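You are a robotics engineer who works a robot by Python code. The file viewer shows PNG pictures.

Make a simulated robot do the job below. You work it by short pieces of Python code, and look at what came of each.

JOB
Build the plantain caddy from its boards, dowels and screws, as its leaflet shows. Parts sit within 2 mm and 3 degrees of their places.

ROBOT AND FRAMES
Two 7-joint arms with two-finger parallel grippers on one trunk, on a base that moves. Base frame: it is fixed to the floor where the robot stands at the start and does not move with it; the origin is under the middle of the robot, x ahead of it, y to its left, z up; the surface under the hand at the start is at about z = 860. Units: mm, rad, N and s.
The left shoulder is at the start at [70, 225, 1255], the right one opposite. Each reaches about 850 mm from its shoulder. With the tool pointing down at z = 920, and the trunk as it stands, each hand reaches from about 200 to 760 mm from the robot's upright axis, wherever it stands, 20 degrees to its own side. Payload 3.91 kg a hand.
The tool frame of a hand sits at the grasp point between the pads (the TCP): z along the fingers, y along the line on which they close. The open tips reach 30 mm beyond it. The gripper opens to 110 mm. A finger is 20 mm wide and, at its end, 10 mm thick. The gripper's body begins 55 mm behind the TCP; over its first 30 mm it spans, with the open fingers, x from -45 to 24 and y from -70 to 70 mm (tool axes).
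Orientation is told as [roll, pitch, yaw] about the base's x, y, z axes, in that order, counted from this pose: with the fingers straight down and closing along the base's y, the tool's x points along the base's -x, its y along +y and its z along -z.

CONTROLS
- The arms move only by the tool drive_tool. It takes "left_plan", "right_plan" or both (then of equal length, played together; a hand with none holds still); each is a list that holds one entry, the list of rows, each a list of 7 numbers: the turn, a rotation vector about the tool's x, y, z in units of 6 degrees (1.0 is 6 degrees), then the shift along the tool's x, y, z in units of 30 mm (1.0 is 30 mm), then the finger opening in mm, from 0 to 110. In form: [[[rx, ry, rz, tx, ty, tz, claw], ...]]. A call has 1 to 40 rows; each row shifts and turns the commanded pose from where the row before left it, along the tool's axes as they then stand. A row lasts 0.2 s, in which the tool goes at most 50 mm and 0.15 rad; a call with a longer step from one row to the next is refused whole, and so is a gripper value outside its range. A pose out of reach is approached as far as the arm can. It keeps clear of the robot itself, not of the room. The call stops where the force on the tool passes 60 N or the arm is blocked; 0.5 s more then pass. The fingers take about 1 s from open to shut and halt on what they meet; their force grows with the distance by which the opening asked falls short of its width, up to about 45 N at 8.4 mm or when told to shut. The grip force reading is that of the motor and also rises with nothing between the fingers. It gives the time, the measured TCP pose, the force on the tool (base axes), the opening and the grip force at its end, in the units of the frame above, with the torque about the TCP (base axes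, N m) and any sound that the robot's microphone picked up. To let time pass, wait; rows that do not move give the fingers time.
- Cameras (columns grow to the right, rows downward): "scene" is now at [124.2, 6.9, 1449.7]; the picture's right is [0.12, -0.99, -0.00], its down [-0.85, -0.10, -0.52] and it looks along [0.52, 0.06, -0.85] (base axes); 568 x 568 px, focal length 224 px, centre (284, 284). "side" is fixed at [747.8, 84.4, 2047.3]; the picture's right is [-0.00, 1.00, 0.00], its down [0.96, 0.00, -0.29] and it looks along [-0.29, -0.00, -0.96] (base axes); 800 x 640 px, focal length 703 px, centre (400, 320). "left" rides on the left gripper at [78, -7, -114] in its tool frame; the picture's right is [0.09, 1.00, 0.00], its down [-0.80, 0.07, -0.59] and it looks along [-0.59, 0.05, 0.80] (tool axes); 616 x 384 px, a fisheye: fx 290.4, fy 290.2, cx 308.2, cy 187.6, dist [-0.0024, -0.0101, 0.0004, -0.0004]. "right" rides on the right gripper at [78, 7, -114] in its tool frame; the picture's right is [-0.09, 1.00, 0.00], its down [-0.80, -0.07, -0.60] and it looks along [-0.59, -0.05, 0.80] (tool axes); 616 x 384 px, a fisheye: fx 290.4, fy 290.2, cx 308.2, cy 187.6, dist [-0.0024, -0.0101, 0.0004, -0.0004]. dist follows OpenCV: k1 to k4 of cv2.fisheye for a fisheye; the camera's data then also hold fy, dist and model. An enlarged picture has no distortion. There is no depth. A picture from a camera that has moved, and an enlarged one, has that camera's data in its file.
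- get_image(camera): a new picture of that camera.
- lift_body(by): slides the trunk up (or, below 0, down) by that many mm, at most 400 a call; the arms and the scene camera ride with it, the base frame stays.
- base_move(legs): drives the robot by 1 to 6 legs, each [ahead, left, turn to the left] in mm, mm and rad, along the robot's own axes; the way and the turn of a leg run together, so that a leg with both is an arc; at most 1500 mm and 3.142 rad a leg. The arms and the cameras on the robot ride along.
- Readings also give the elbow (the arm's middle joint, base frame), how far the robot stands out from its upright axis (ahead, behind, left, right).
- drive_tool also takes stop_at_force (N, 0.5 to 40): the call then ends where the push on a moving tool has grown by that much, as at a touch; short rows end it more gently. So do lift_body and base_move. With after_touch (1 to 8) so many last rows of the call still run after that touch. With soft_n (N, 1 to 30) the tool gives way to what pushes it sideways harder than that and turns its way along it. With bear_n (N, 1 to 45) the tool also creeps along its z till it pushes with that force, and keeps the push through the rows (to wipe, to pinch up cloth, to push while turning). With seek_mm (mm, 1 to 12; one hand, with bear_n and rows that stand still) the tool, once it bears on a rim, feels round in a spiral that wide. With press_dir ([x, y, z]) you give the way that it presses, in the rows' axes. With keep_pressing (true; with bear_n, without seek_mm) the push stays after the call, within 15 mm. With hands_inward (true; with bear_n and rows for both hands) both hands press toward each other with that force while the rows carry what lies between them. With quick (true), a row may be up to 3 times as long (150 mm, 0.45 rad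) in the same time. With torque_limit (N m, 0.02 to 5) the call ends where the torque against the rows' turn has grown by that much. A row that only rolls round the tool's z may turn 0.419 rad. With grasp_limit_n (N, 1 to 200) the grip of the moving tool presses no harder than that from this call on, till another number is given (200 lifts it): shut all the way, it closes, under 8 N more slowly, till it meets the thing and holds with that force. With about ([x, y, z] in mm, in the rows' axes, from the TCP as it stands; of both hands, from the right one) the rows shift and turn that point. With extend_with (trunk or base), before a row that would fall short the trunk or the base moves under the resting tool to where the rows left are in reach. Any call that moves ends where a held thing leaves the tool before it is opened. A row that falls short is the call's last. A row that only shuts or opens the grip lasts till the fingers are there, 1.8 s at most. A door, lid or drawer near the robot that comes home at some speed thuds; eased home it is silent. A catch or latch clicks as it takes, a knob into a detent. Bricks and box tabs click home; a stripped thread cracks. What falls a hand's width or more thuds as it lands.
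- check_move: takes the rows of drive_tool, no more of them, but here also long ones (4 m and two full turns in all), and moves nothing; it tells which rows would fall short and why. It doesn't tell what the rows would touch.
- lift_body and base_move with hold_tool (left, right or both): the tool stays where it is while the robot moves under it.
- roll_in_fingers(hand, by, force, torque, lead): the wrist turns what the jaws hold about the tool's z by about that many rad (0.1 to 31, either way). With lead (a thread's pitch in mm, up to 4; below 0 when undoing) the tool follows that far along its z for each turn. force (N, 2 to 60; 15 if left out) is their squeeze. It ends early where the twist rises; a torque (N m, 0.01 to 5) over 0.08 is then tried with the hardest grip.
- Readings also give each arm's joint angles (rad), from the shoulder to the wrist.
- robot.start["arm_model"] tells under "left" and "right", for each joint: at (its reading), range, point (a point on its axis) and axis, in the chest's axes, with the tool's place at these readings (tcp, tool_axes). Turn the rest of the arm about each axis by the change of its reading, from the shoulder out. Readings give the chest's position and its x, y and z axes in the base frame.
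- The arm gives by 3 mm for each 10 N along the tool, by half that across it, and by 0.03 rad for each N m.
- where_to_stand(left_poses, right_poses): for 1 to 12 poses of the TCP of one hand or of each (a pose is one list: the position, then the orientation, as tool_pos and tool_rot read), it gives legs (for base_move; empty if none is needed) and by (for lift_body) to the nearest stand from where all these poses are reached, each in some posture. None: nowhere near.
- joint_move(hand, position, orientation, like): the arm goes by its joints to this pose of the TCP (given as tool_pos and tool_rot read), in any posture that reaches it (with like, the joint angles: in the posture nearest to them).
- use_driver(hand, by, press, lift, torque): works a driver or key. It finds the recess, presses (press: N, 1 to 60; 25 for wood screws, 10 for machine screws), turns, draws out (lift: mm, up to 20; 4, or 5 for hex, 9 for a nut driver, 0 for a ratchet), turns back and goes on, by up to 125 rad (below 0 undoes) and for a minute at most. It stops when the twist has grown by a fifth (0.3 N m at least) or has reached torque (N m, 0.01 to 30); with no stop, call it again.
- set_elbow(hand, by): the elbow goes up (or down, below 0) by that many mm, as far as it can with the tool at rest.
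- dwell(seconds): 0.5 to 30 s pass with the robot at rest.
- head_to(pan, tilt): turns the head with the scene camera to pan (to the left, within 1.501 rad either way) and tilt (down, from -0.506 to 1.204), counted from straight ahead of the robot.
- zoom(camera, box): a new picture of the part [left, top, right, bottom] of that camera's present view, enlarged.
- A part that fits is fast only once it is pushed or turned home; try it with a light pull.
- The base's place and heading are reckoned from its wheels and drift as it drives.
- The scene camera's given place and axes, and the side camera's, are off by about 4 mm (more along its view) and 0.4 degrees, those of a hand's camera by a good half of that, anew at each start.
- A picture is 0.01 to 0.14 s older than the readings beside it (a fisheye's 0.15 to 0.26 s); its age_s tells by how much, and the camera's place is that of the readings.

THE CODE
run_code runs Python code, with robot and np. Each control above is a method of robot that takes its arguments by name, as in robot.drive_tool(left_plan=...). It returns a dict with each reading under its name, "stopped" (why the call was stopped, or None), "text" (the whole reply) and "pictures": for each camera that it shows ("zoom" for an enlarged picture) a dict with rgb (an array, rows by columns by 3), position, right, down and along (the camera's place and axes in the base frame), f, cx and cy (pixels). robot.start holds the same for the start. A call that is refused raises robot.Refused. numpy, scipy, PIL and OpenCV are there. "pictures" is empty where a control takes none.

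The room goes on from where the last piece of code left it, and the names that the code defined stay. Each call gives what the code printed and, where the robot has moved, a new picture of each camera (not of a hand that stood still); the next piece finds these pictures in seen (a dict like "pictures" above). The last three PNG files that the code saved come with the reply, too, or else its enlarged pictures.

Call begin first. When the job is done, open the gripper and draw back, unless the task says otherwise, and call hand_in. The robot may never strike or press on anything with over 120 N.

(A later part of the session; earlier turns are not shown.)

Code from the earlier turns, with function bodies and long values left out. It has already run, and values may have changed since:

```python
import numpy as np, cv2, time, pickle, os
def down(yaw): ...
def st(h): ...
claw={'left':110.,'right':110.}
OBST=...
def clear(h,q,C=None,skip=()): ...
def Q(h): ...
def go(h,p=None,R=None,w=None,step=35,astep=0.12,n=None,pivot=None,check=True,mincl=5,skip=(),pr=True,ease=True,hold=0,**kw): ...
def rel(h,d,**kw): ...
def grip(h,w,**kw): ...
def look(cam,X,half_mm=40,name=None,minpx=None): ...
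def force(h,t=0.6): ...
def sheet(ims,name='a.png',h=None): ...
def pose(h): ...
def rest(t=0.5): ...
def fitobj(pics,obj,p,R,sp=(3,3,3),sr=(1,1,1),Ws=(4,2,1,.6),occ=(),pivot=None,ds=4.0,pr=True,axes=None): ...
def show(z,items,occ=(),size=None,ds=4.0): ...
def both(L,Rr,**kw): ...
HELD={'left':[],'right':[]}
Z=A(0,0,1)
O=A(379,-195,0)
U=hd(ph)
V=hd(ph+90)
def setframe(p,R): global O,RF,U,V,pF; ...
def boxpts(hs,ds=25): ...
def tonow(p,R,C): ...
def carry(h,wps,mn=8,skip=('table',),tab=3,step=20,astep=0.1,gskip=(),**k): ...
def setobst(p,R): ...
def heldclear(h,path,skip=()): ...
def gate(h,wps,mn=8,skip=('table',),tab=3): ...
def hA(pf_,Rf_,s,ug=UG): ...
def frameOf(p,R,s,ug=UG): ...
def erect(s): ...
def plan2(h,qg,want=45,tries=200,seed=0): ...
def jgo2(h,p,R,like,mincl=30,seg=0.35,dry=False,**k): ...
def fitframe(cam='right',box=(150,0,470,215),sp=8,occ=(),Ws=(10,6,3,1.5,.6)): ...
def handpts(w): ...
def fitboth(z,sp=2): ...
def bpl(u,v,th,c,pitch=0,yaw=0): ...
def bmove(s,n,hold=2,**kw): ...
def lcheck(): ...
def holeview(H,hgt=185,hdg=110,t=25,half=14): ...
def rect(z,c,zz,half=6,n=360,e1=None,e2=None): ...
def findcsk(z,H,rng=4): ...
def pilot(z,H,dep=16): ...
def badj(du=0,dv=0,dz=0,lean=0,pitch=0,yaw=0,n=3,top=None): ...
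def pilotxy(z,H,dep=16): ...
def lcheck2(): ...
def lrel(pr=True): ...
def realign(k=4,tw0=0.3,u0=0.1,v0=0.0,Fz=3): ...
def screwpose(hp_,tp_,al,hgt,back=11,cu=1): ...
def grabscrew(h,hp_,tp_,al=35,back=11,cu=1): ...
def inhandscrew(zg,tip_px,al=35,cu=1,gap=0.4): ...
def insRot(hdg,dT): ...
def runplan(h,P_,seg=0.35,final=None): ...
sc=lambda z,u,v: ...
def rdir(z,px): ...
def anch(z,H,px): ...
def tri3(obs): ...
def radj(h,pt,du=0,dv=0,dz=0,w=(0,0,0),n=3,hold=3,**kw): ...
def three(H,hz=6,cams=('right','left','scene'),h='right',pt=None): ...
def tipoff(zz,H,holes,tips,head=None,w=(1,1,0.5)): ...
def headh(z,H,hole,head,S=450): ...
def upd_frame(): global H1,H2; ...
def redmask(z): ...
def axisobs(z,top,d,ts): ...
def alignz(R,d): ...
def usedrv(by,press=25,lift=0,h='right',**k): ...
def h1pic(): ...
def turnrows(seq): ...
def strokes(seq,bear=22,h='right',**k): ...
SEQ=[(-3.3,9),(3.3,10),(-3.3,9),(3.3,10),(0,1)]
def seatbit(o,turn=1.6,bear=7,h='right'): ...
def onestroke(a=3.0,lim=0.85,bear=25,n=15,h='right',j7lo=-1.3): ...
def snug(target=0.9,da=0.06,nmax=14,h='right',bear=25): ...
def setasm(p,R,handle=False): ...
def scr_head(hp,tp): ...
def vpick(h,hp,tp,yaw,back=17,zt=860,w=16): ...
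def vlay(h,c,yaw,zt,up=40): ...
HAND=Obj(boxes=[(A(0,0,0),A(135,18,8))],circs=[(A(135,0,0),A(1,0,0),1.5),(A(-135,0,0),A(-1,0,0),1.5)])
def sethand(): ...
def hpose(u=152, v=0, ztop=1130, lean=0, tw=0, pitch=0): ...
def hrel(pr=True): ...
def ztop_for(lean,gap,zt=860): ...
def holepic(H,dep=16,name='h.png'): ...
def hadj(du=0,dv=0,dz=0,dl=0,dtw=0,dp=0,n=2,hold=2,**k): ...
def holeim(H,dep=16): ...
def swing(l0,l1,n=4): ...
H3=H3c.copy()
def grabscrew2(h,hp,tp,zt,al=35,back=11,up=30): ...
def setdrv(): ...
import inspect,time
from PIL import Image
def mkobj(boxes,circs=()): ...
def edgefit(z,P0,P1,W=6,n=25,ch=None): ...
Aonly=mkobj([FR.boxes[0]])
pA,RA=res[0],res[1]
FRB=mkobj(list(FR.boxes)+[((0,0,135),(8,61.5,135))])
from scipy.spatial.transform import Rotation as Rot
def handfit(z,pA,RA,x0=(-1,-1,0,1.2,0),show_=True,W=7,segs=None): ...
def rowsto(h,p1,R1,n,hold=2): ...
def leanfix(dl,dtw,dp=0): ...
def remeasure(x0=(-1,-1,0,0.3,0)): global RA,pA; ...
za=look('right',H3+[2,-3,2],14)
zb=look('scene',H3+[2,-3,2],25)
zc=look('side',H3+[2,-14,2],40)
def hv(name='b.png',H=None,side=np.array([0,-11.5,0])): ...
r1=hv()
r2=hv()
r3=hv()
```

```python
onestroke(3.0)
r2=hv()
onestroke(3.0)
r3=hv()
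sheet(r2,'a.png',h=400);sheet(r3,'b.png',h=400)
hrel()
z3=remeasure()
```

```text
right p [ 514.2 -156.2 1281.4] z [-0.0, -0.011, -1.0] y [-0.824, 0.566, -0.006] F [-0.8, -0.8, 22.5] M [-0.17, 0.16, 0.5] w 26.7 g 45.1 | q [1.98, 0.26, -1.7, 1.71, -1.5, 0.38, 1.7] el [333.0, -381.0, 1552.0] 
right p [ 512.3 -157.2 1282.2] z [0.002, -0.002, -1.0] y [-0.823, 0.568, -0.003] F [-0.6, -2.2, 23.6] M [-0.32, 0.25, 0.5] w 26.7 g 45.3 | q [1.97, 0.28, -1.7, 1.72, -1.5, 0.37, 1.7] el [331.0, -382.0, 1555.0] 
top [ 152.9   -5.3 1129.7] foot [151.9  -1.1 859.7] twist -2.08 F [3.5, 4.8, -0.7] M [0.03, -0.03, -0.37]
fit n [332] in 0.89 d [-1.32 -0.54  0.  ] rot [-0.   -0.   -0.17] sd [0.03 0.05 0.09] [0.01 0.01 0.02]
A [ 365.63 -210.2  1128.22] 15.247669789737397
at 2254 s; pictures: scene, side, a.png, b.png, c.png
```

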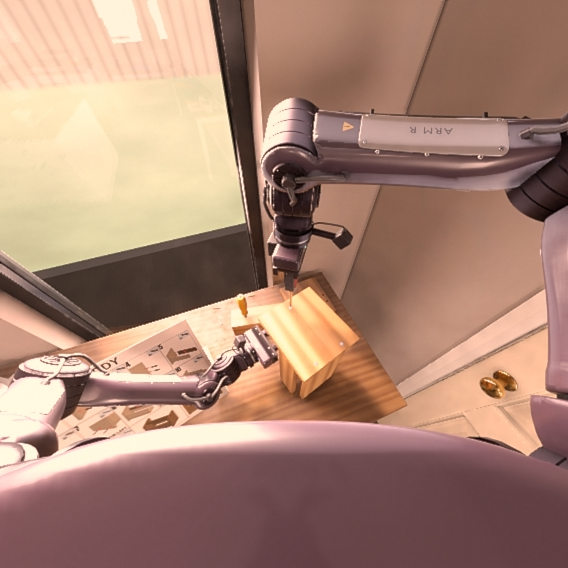

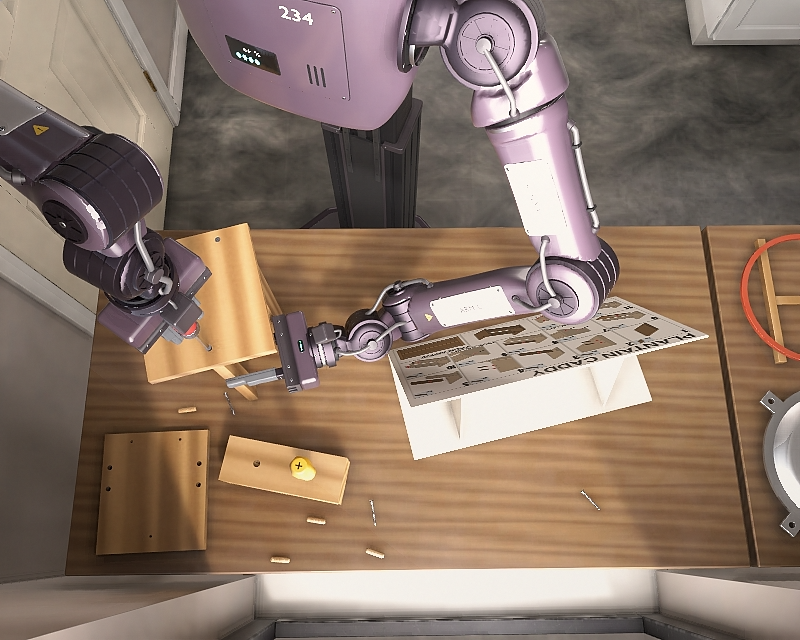

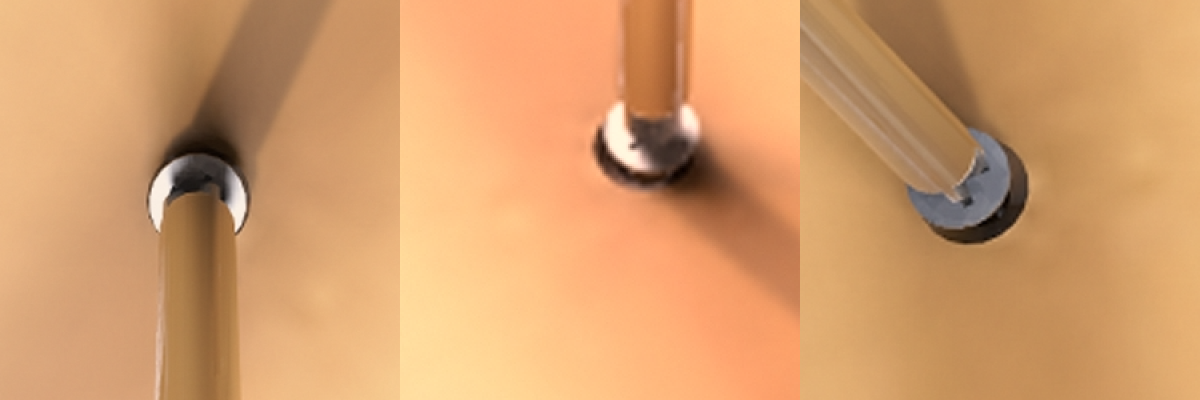

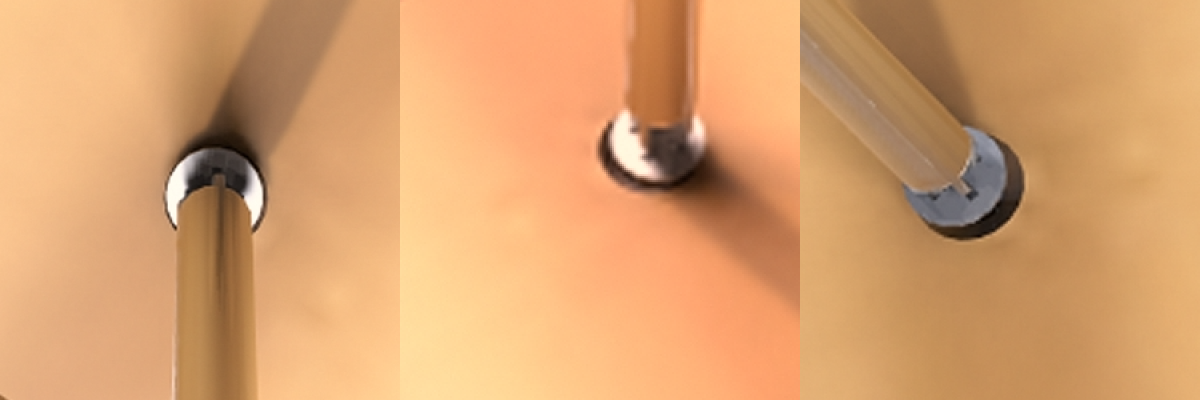

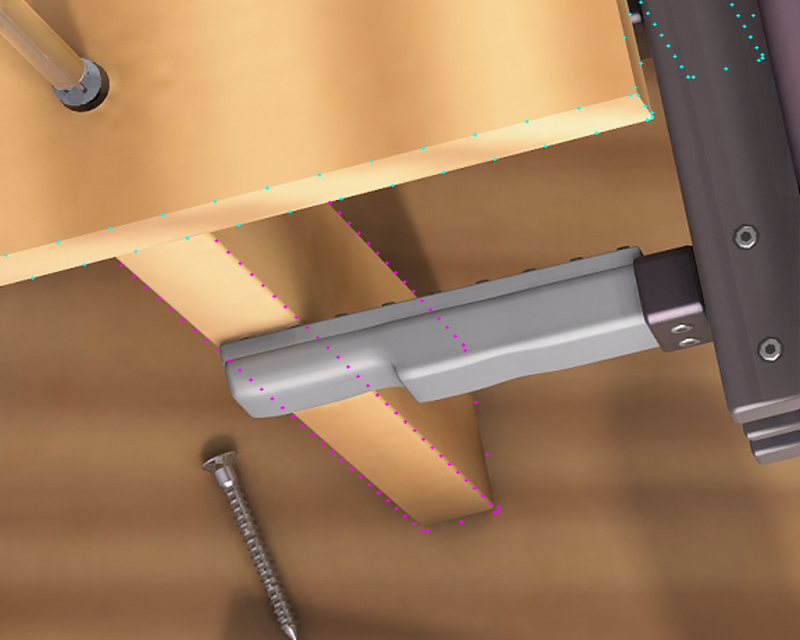

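```python
r=onestroke(3.0)
print(type(r), r if not isinstance(r,dict) else r.get('stopped'))
r2=hv(); hrel()
sheet(r2,'a.png',h=400)
```

```text
right p [ 512.9 -156.8 1279.6] z [0.001, -0.002, -1.0] y [-0.823, 0.568, -0.002] F [-0.9, -3.0, 24.9] M [-0.22, 0.25, 0.5] w 26.7 g 44.9 | q [1.97, 0.28, -1.7, 1.72, -1.5, 0.37, 1.7] el [329.0, -386.0, 1552.0] 
<class 'dict'> None
top [ 152.7   -5.2 1129.6] foot [151.8  -1.  859.6] twist -2.08 F [3.9, 4.0, 0.6] M [0.07, 0.0, -0.4]
at 2260 s; pictures: scene, side, a.png
```

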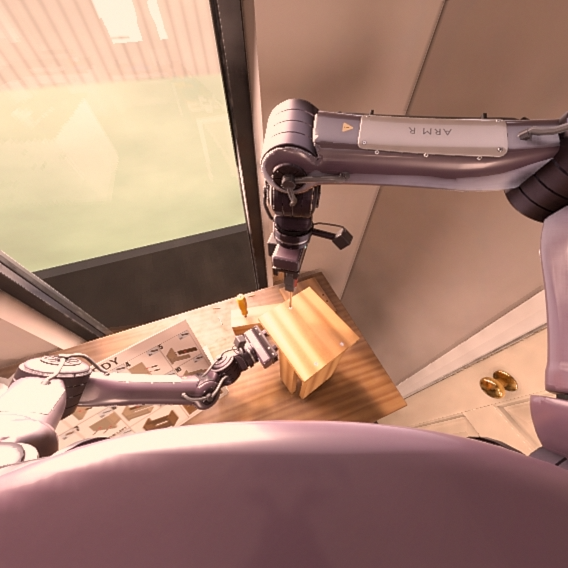

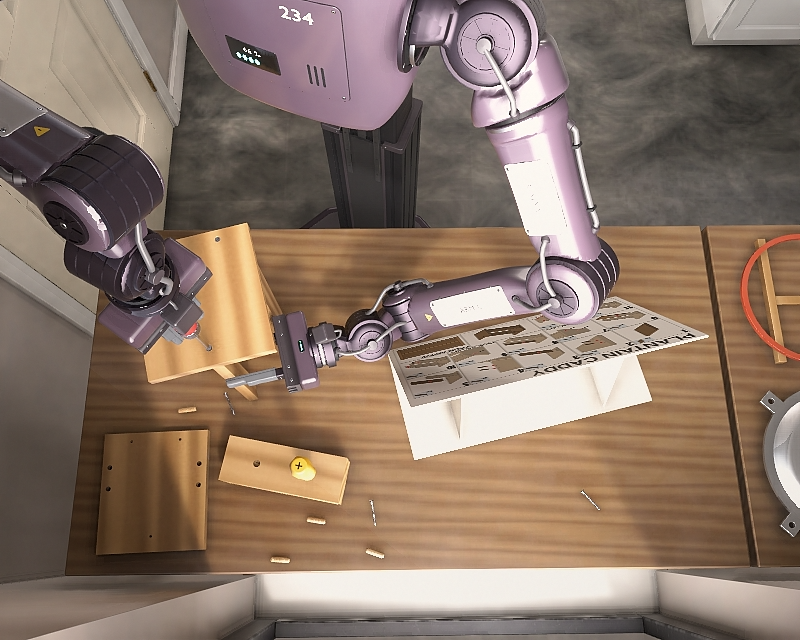

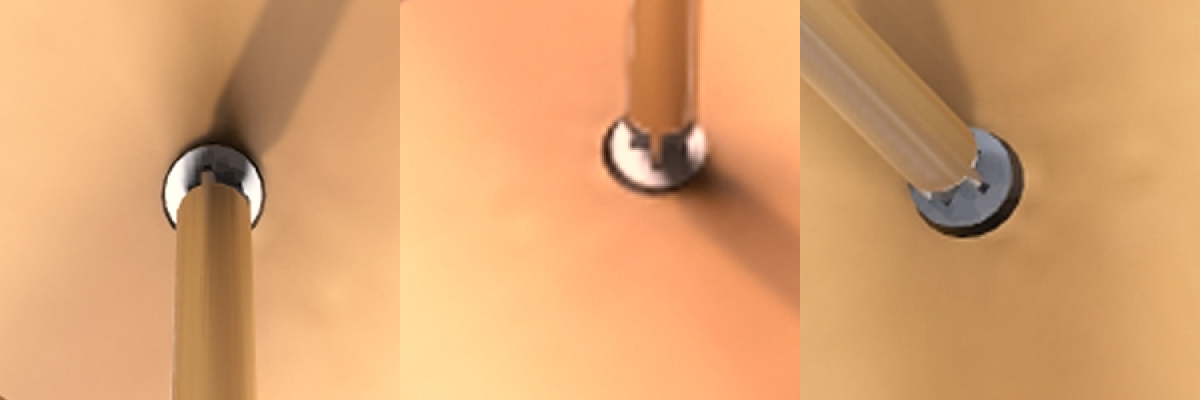

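```python
for i in range(2):
    r=onestroke(3.0)
    print(r.get('stopped'))
    if r.get('stopped'): break
r2=hv(); hrel()
sheet(r2,'a.png',h=400)
```

```text
right p [ 513.1 -156.8 1279.6] z [-0.003, -0.006, -1.0] y [-0.823, 0.569, -0.001] F [-2.2, -2.5, 25.1] M [-0.36, 0.39, 0.57] w 26.7 g 45.5 | q [1.97, 0.27, -1.7, 1.71, -1.5, 0.37, 1.7] el [332.0, -384.0, 1553.0] 
None
  >> stopped in row 13 (right hand): the torque grew by the amount asked; the commanded pose is now the measured one
right p [ 513.9 -157.4 1278.9] z [-0.0, -0.001, -1.0] y [-0.999, 0.038, 0.0] F [0.0, 0.7, 1.6] M [0.08, 0.02, 0.0] w 26.7 g 45.0 | q [1.98, 0.28, -1.71, 1.73, -1.48, 0.38, 1.14] el [327.0, -385.0, 1556.0] | STOP stopped in row 13 (right hand): the torque grew by the amount asked; the commanded pose is now the measured one
stopped in row 13 (right hand): the torque grew by the amount asked; the commanded pose is now the measured one
top [ 151.6   -5.4 1129.7] foot [151.1  -2.3 859.7] twist -2.36 F [-1.9, 0.7, 0.9] M [0.04, -0.09, -0.04]
at 2273 s; pictures: scene, right, left, side, a.png
```

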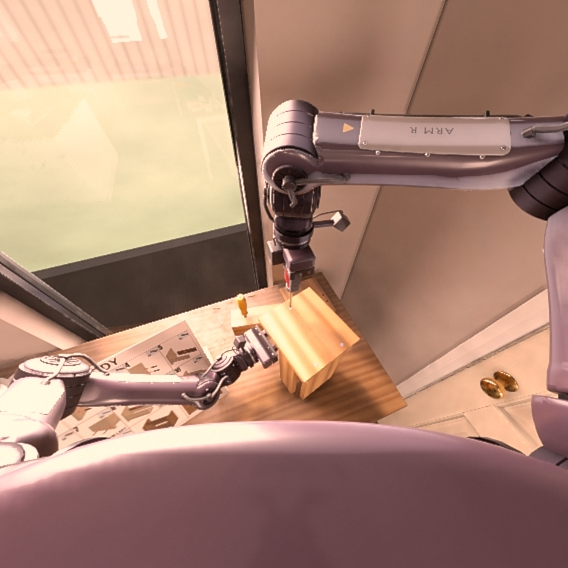

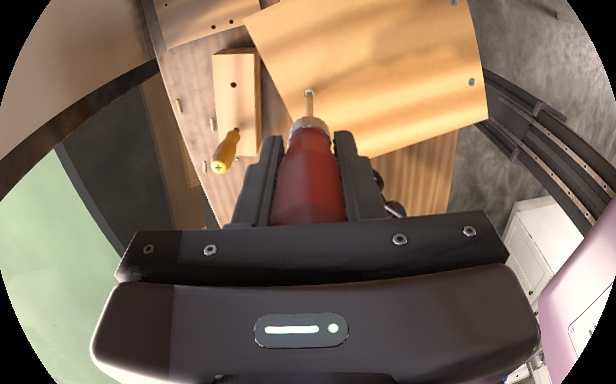

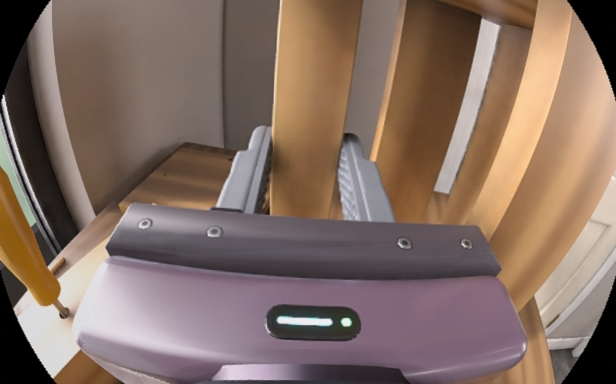

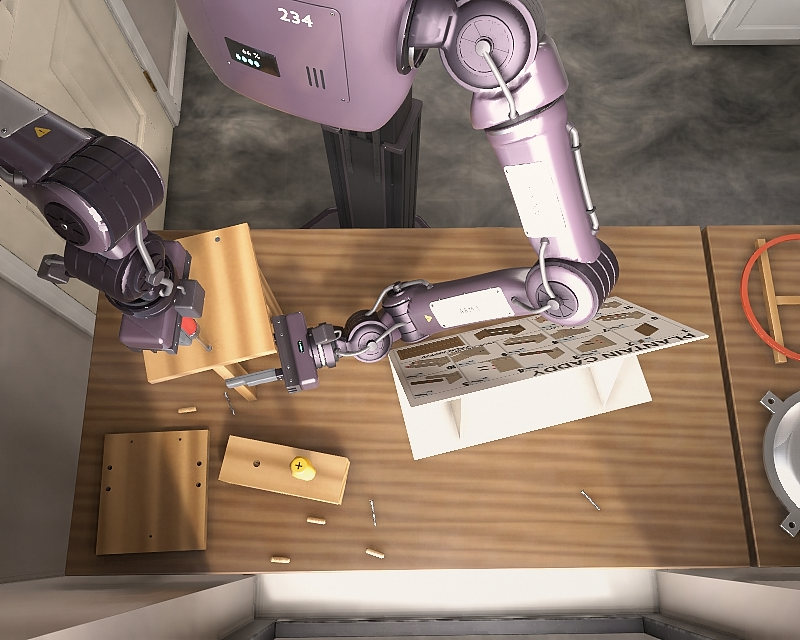

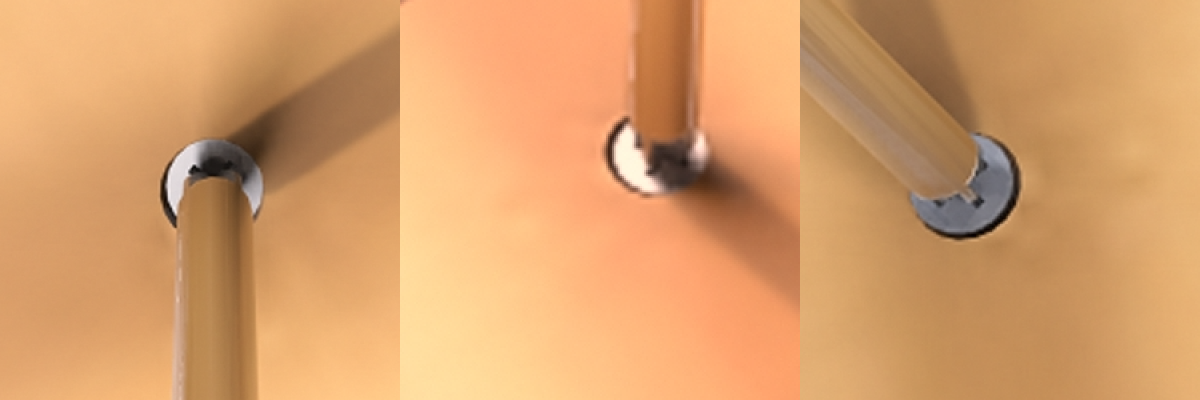

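```python
snug(0.9)
strokes([(-0.2,2),(0,3)],bear=4)
rest(0.6); hrel()
z3=remeasure()
x=handfit(z3,pA,RA,x0=(0,0,0,0.2,0))
r2=hv(); sheet(r2,'b.png',h=400)
```

```text
[(np.float64(1.168), 0.79, 23.3), (np.float64(1.229), 0.69, 22.6), (np.float64(1.281), 0.83, 24.6), (np.float64(1.346), 0.86, 24.7), (np.float64(1.408), 1.02, 28.1)]
right p [ 513.  -157.2 1278.2] z [-0.001, 0.006, -1.0] y [-0.991, 0.137, 0.002] F [-0.3, 0.5, 3.5] M [0.08, 0.03, -0.02] w 27.0 g 45.3 | q [1.98, 0.28, -1.71, 1.72, -1.48, 0.38, 1.24] el [331.0, -388.0, 1554.0] 
top [ 151.6   -5.7 1129.6] foot [151.3  -1.8 859.6] twist -2.25 F [-0.8, 0.2, 2.3] M [0.03, -0.12, -0.02]
fit n [327] in 0.90 d [-0.51  0.91 -0.03] rot [-0.   0.  -0.4] sd [0.03 0.05 0.09] [0.01 0.01 0.02]
A [ 365.13 -209.28 1128.19] 14.844060330687636
top du,dv -9.20 -5.85 | foot du -0.5 dv -2.1 | twist 0.37 sd [0.92 0.59 0.2  0.13 0.07] res 0.19
at 2280 s; pictures: scene, right, side, c.png, a.png, b.png
```

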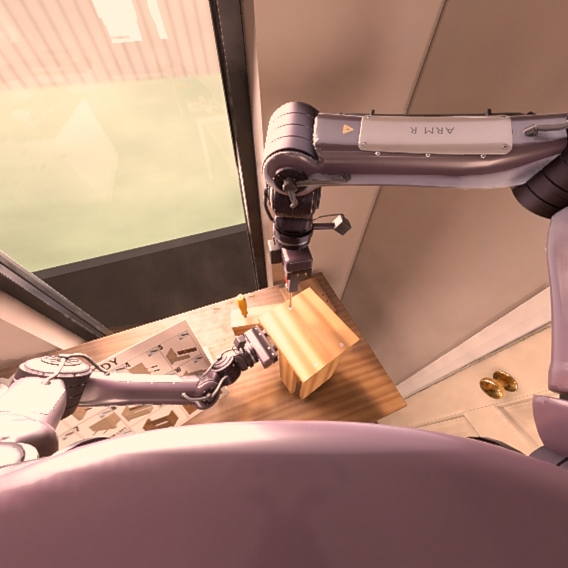

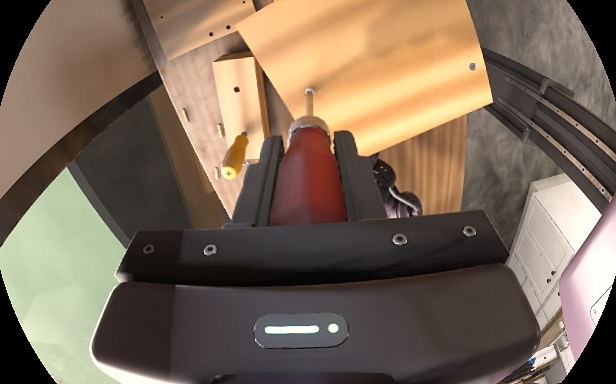

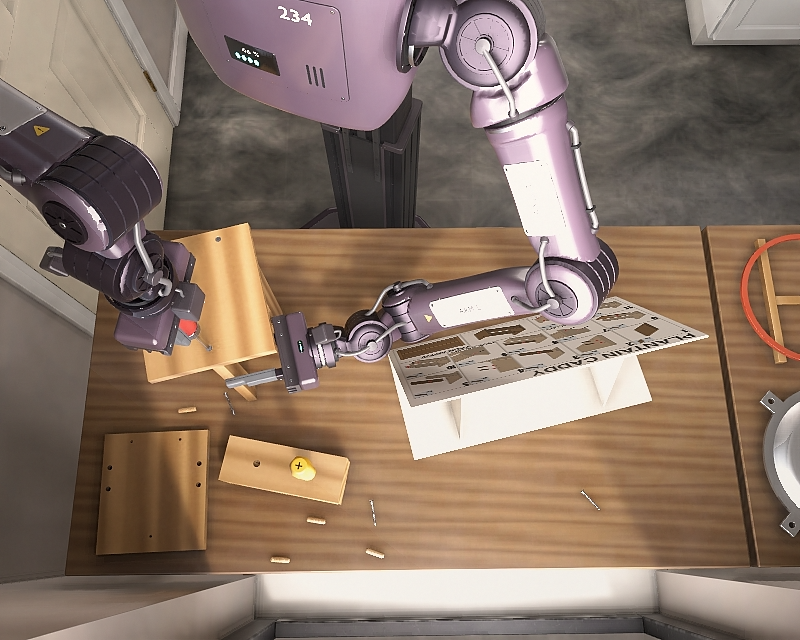

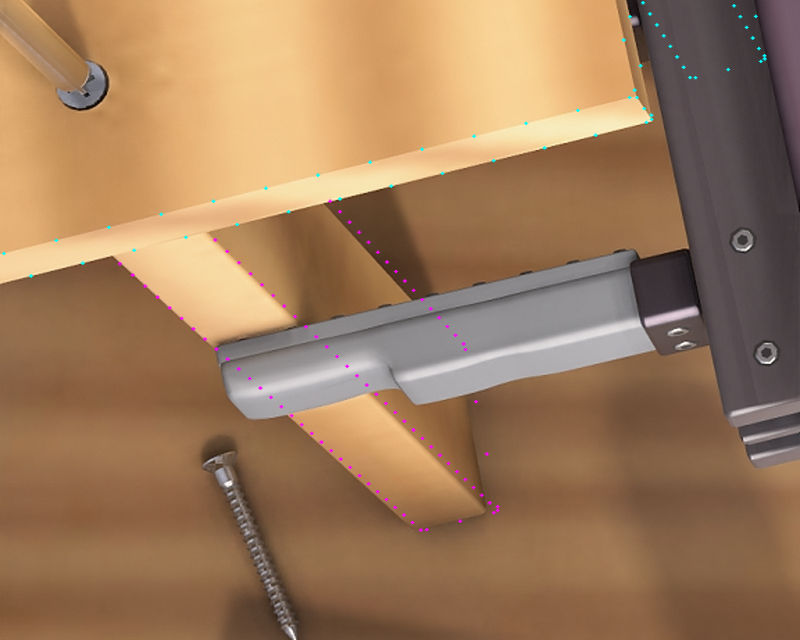

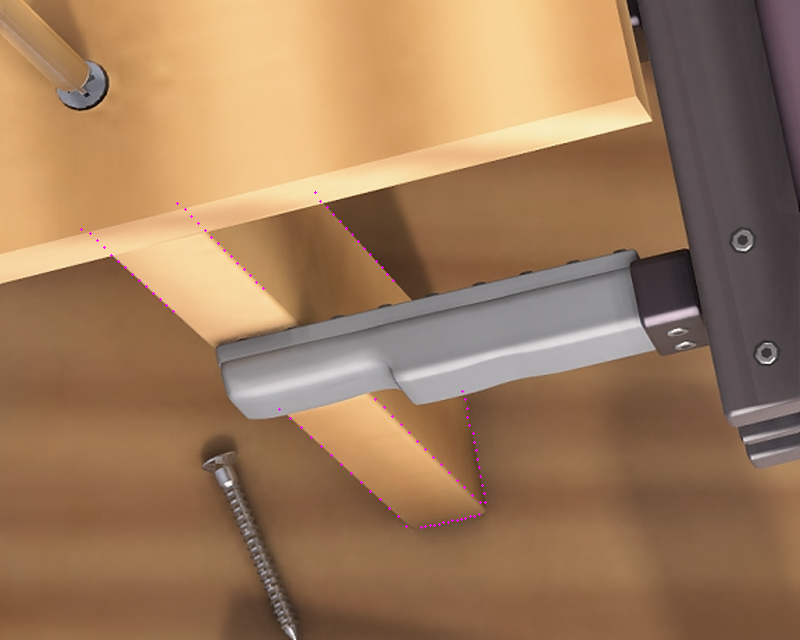

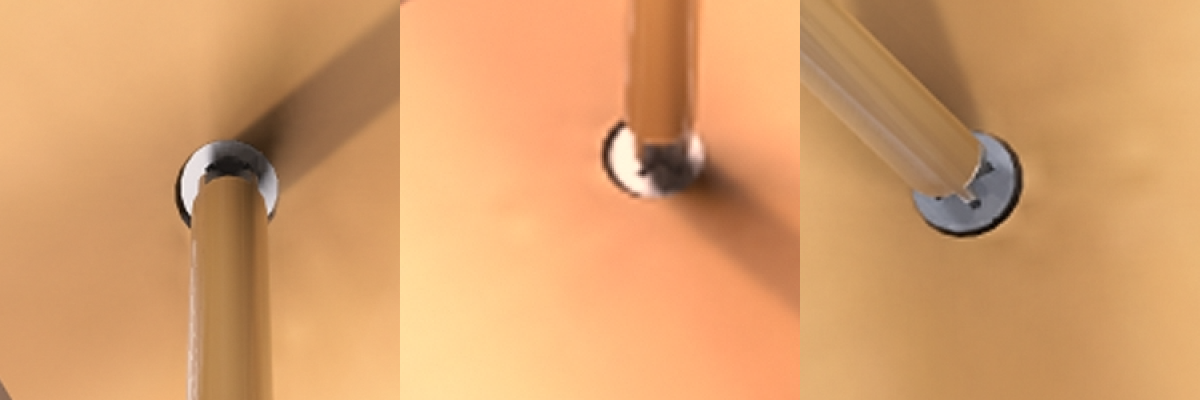

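```python
rel('right',[0,0,8],step=3)
rel('right',[0,0,35])
grip('left',43)
print(OBST.keys())
OBST.pop('scr3',None)
ph=14.85
U=np.array([np.cos(np.radians(ph)),np.sin(np.radians(ph)),0]);V=np.cross(Z,U)
pF=np.array([513,-157.2,1129.8])-152*U; RF=np.column_stack([U,-V,-Z])
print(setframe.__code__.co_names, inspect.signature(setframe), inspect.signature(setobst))
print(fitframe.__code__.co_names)
st('left')
```

```text
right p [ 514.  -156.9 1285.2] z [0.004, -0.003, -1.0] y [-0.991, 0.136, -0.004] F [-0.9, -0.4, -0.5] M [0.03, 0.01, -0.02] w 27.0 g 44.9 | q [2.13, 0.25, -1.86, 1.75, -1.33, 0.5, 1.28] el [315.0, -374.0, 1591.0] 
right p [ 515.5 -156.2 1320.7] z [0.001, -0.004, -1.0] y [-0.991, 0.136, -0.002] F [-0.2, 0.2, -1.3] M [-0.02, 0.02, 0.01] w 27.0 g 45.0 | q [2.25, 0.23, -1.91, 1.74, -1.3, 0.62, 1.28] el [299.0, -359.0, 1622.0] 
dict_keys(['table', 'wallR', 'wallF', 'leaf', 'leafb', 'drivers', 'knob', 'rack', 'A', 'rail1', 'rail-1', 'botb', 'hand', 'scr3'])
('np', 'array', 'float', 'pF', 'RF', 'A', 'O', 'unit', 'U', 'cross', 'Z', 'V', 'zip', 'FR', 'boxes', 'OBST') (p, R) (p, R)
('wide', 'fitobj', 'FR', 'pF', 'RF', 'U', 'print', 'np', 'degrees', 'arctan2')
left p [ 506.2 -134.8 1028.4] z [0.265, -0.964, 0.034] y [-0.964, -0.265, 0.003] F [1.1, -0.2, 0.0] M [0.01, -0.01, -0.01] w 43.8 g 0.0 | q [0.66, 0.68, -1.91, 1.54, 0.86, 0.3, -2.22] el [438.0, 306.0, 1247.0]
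at 2284 s; pictures: scene, right, left, side
```

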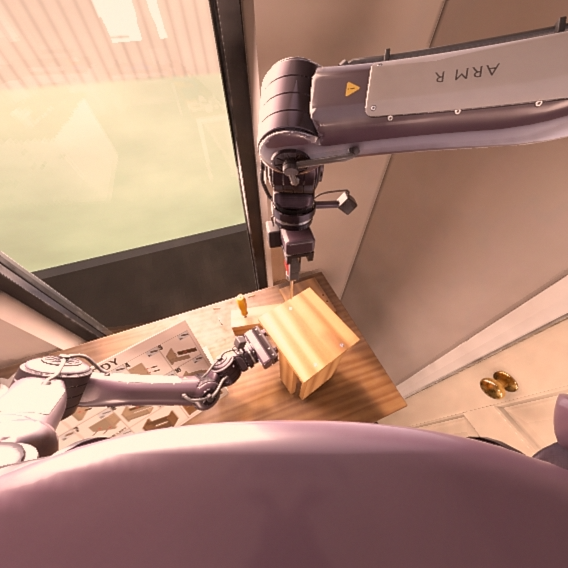

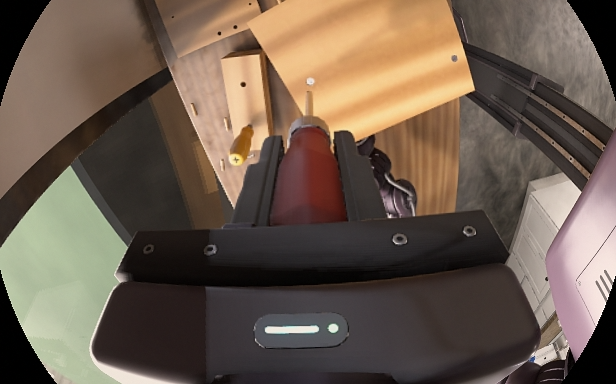

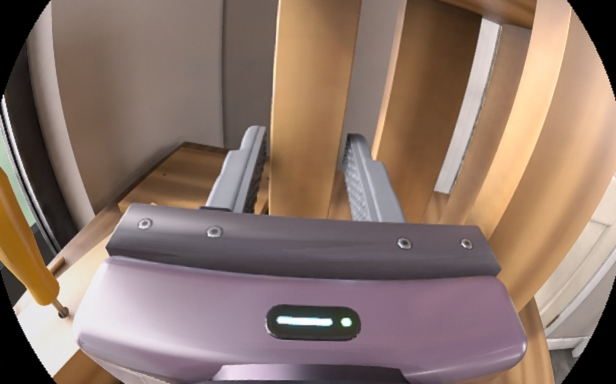

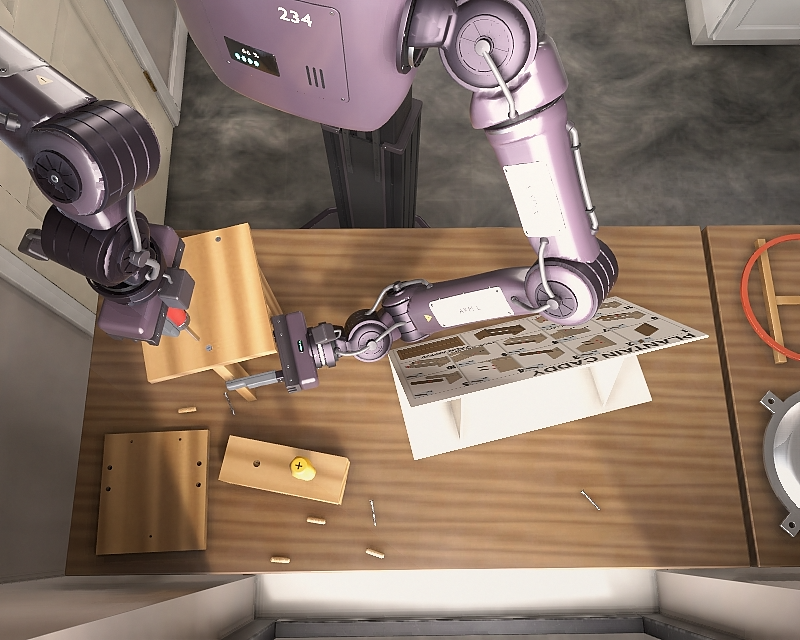

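```python
setasm(pF,RF,handle=True)
H3=O+152*U+1146*Z
print(O,U,H3)
pl,Rl=pose('left')
print(clear('left',Q('left')))
go('left',pl+V*42+U*1.0,Rl,check=False,step=8,stop_at_force=6)
print(clear('left',Q('left')))
go('left',pl+V*85+U*3,Rl,check=False,step=12)
print(clear('left',Q('left')))
print(HELD['right'] if not len(HELD['right']) else type(HELD['right']))
print(gate('right',[(np.array([635,-132,1325.]),down(125)),(np.array([642,-126,1078.]),down(125))],skip=('table','drivers')))
```

```text
[ 365.85 -197.41    0.  ] [0.97 0.26 0.  ] [ 512.78 -158.46 1146.  ]
(1, 'rail-115')
left p [ 496.3  -93.7 1029.7] z [0.262, -0.964, 0.035] y [-0.965, -0.262, 0.003] F [-0.4, -0.4, -0.3] M [0.02, 0.02, 0.0] w 43.8 g 0.0 | q [0.64, 0.78, -1.94, 1.6, 0.89, 0.36, -2.23] el [432.0, 337.0, 1257.0] 
(16, 'leaf12')
left p [ 487.4  -52.1 1029.3] z [0.264, -0.964, 0.033] y [-0.964, -0.264, 0.003] F [0.0, -0.1, 0.6] M [0.0, -0.02, -0.02] w 43.8 g 0.1 | q [0.61, 0.88, -1.96, 1.64, 0.93, 0.42, -2.23] el [420.0, 360.0, 1268.0] 
(7, 'leaf16')
<class 'list'>
([(17, 'rack'), (31, 'A'), (39, 'hand')], 940)
at 2288 s; pictures: scene, left, side
```

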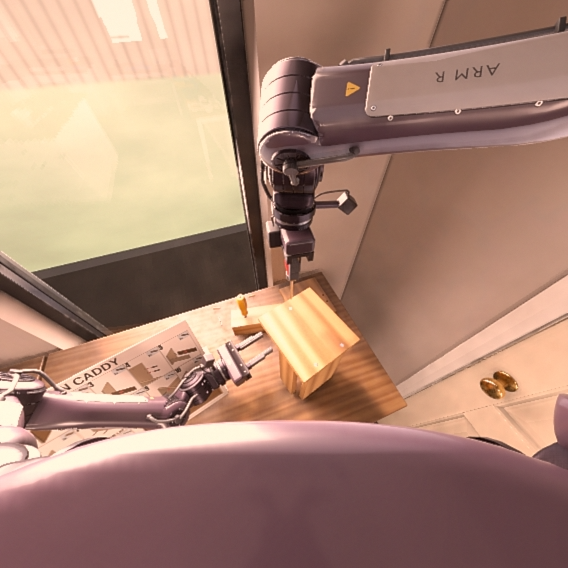

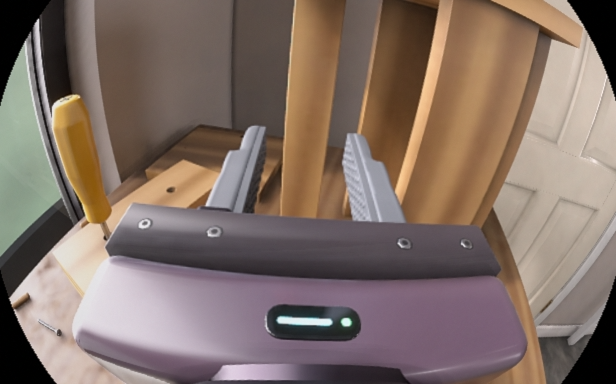

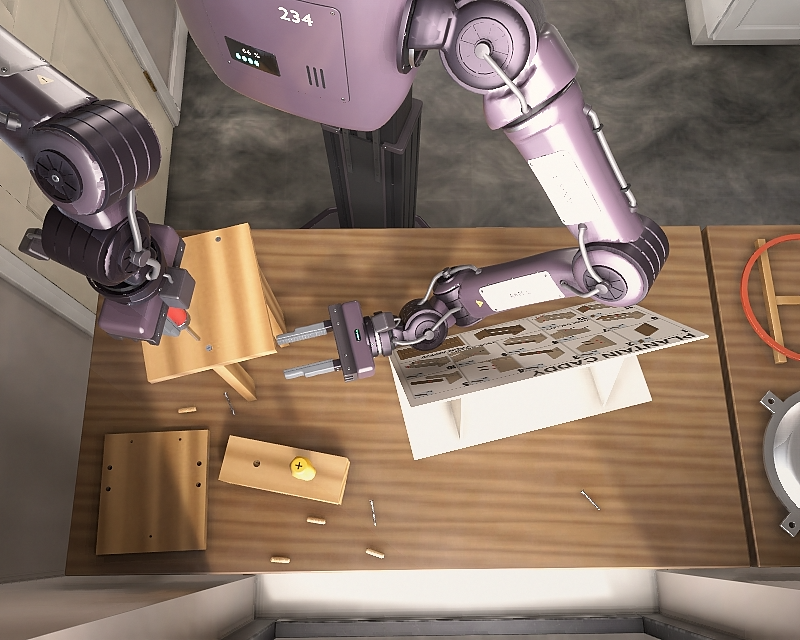

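```python
pl,Rl=pose('left')
go('left',pl+V*24-U*20,Rl,step=10,mincl=3)
print(clear('left',Q('left')))
go('left',pl+V*45-U*90,Rl,step=20,mincl=3)
print(clear('left',Q('left')))
p,R=pose('right')
go('right',np.array([635,-132,1325.]),down(125))
go('right',np.array([642,-126,1078.]),down(125))
rest(0.7)
RH=np.array([642.7,-124.3,926])
z1=look('right',RH,20); z2=look('left',RH+[0,0,5],30); z3=look('scene',RH,40);z4=look('side',RH+[0,-12,0],50)
sheet([z1['rgb'],z2['rgb'],z3['rgb'],z4['rgb']],'a.png',h=450)
```

```text
left p [ 460.7  -34.2 1029.1] z [0.261, -0.965, 0.034] y [-0.965, -0.261, 0.003] F [0.3, -0.2, 0.4] M [0.03, -0.02, 0.02] w 43.8 g 0.1 | q [0.57, 0.92, -1.98, 1.69, 0.97, 0.45, -2.28] el [412.0, 374.0, 1271.0] 
(11, 'leaf16')
left p [ 390.7  -32.7 1027.5] z [0.271, -0.962, 0.032] y [-0.963, -0.271, 0.004] F [-0.2, 0.4, -0.5] M [-0.03, 0.0, -0.02] w 43.8 g 0.0 | q [0.48, 0.89, -2.07, 1.76, 1.06, 0.43, -2.43] el [396.0, 372.0, 1259.0] 
(72, 'leaf16')
right p [ 634.  -132.7 1323.6] z [0.007, 0.002, -1.0] y [-0.819, -0.574, -0.007] F [-0.8, -0.1, -1.3] M [0.01, -0.01, -0.01] w 26.6 g 45.2 | q [2.27, -0.18, -2.26, 1.15, -1.07, 0.95, 0.39] el [337.0, -247.0, 1622.0] 
right p [ 641.1 -126.1 1077.5] z [-0.004, -0.0, -1.0] y [-0.817, -0.576, 0.003] F [0.3, -0.2, -0.5] M [-0.01, 0.02, 0.0] w 26.6 g 45.1 | q [1.64, -0.23, -2.2, 0.9, -1.08, 0.43, 0.27] el [397.0, -255.0, 1451.0]
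at 2296 s; pictures: scene, right, left, side, a.png
```

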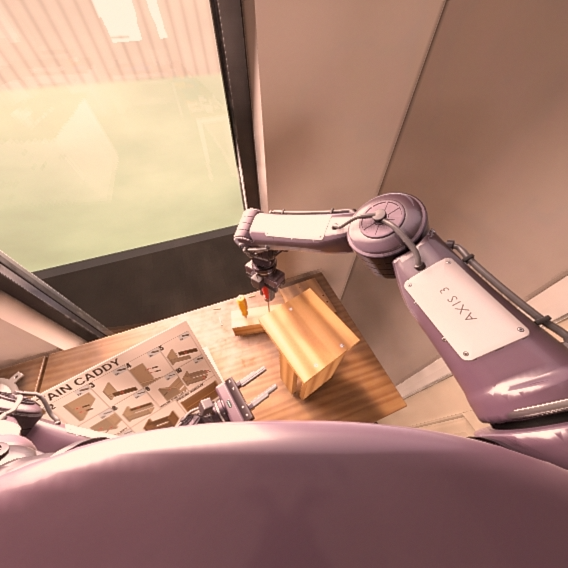

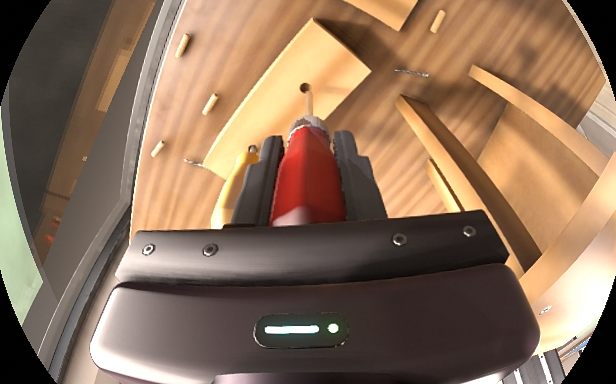

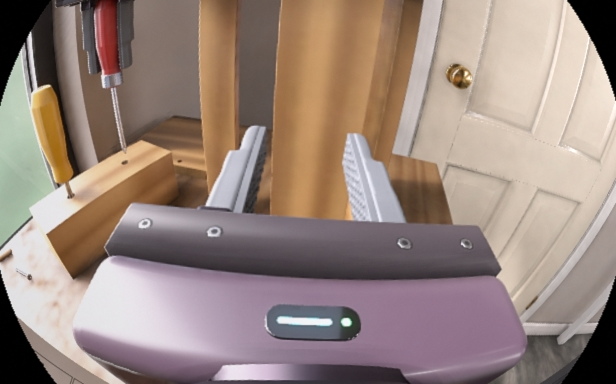

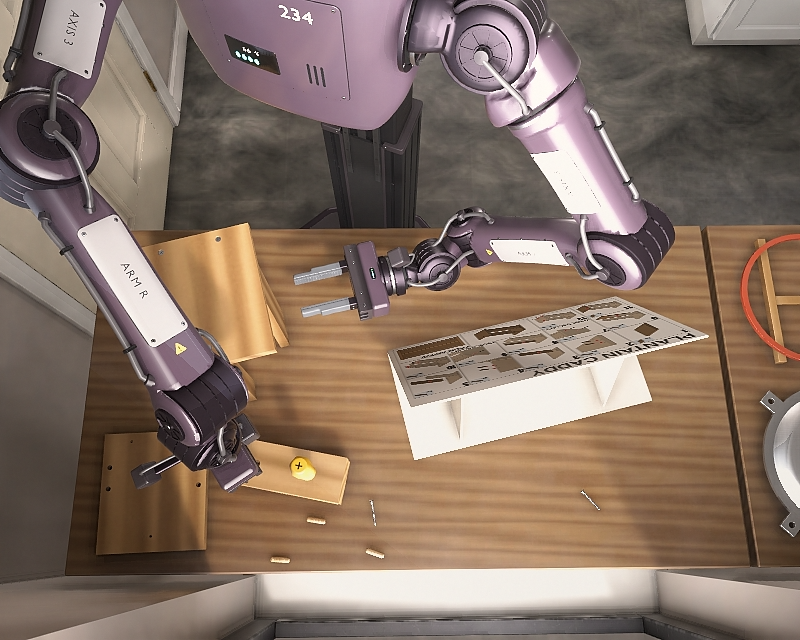

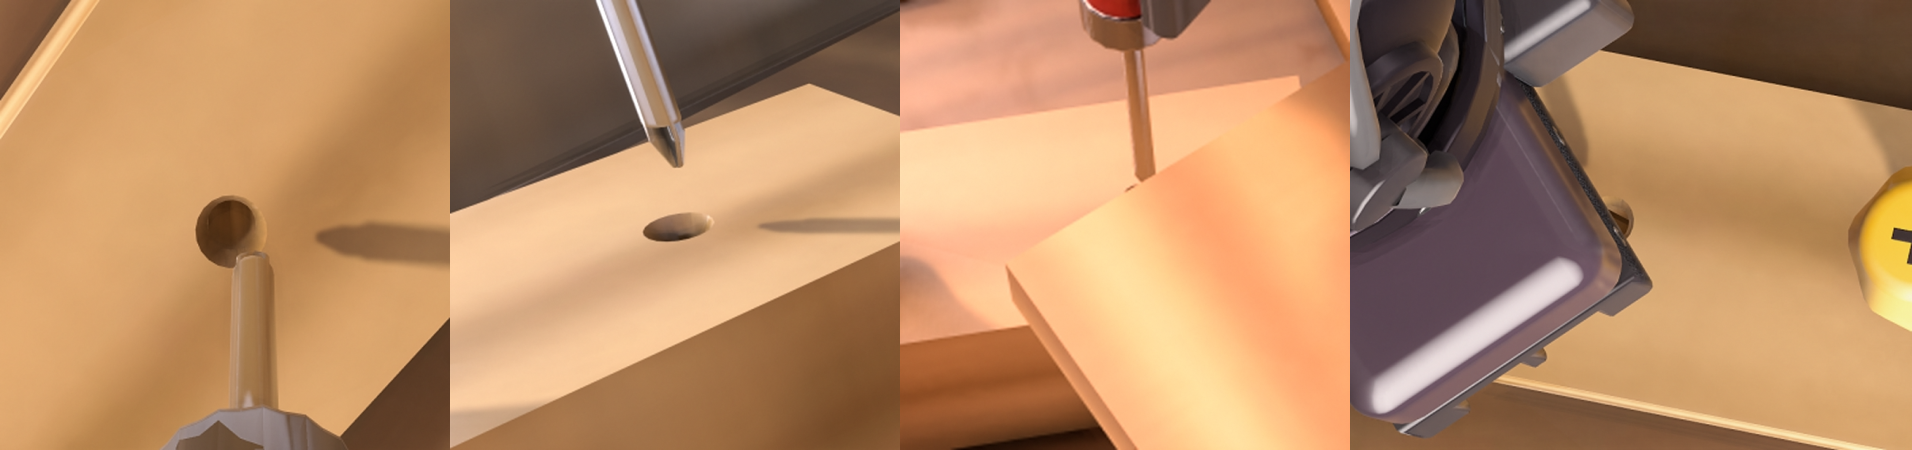

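```python
o=tipoff([z1,z2],RH,[(316,316),(312,311)],[(348,338),(312,226)],w=(1,1))
print(o)
rel('right',[2.6,2.8,-6],step=4)
rest(0.7)
z1=look('right',RH,20); z2=look('left',RH+[0,0,5],30)
sheet([z1['rgb'],z2['rgb']],'a.png',h=616)
```

```text
tip [-2.94 -2.11 12.5 ] [0.23, 0.23]
[-2.94 -2.11 12.5 ]
right p [ 642.9 -123.2 1071.8] z [-0.005, -0.001, -1.0] y [-0.817, -0.576, 0.005] F [-0.8, 0.8, -0.5] M [0.0, -0.01, 0.01] w 26.6 g 44.9 | q [1.62, -0.24, -2.19, 0.86, -1.1, 0.44, 0.25] el [394.0, -248.0, 1442.0]
at 2298 s; pictures: scene, right, side, a.png
```

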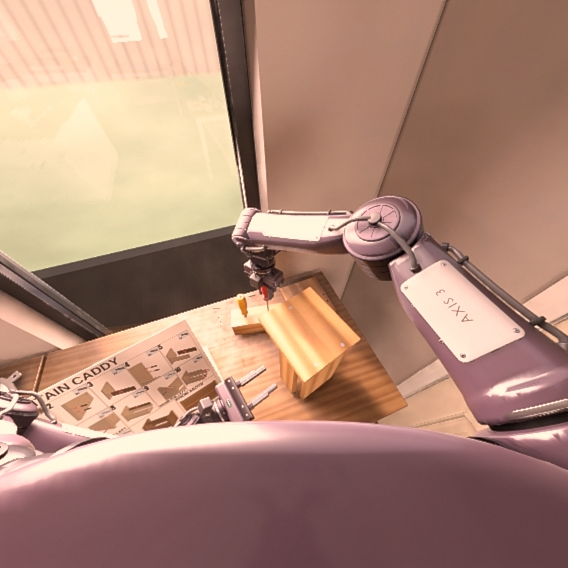

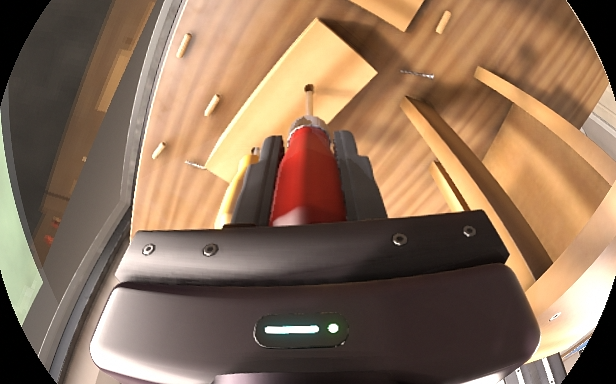

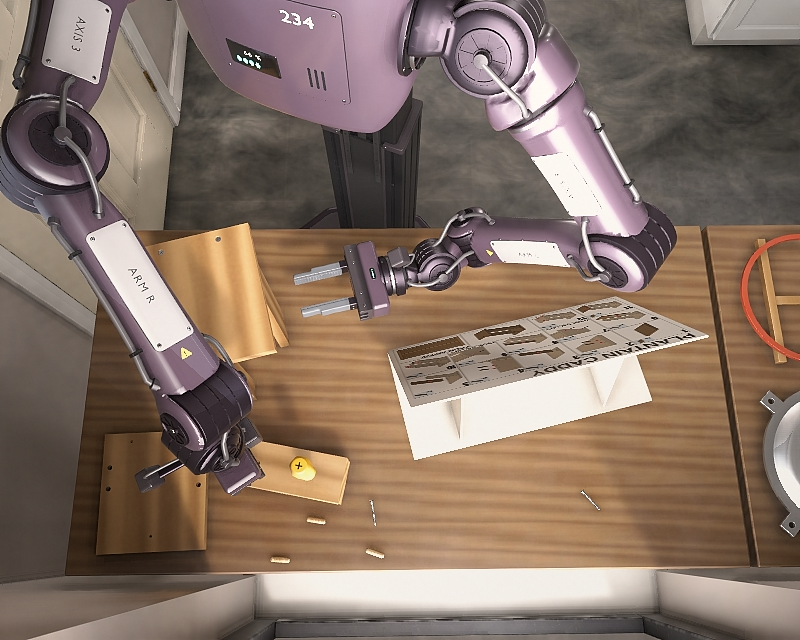

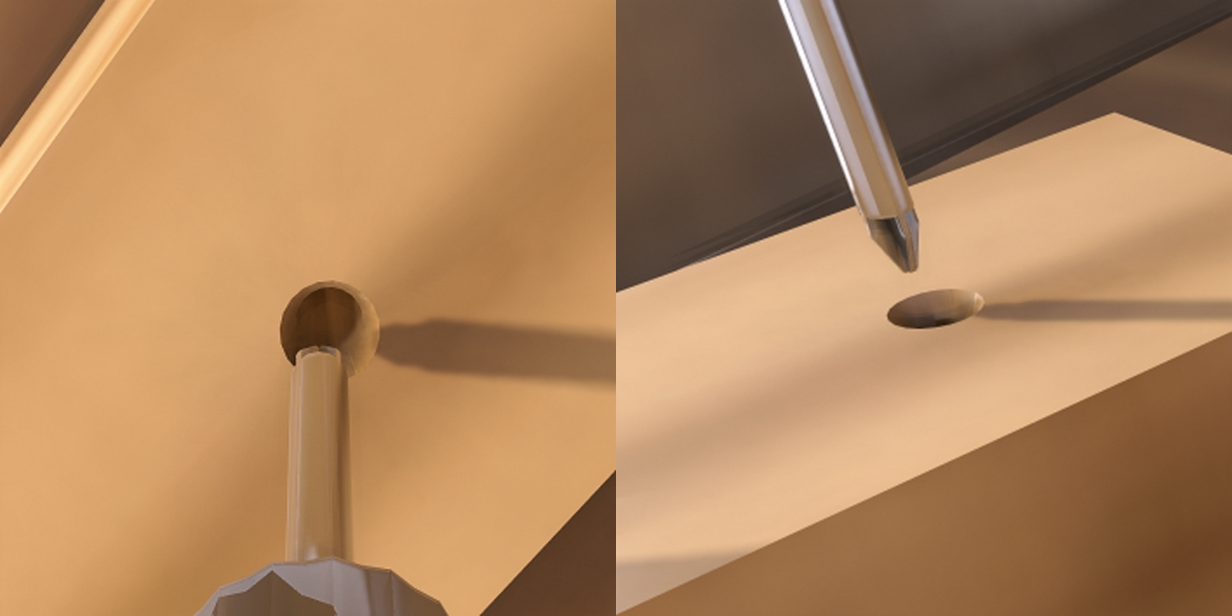

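```python
p,R=pose('right')
go('right',p+[-0.8,-0.7,-15],R,check=False,step=4,stop_at_force=5)
p,R=pose('right')
go('right',np.array([p[0],p[1],998.]),R,check=False,step=5,stop_at_force=4)
print(force('right'))
```

```text
right p [ 641.7 -123.5 1057.6] z [-0.004, -0.0, -1.0] y [-0.817, -0.576, 0.003] F [0.5, -0.7, -1.4] M [0.01, -0.01, -0.01] w 26.6 g 44.6 | q [1.59, -0.25, -2.21, 0.84, -1.08, 0.43, 0.24] el [396.0, -246.0, 1433.0] 
  >> stopped in row 14 (right hand): the force on the tool changed by as much as was asked; the commanded pose now lies on the row's line, as far along as the tool got
right p [ 642.7 -122.6 1001.4] z [-0.004, -0.0, -1.0] y [-0.817, -0.576, 0.003] F [0.9, -0.7, -1.2] M [0.02, -0.02, -0.03] w 26.6 g 45.6 | q [1.41, -0.33, -2.26, 0.61, -1.05, 0.4, 0.16] el [391.0, -219.0, 1386.0] | STOP stopped in row 14 (right hand): the force on the tool changed by as much as was asked; the commanded pose now lies on the row's line, as far along as the tool got
(array([-0.8, -0.1, -2.1]), array([-0.02,  0.  , -0.01]))
at 2303 s; pictures: scene, right, side
```

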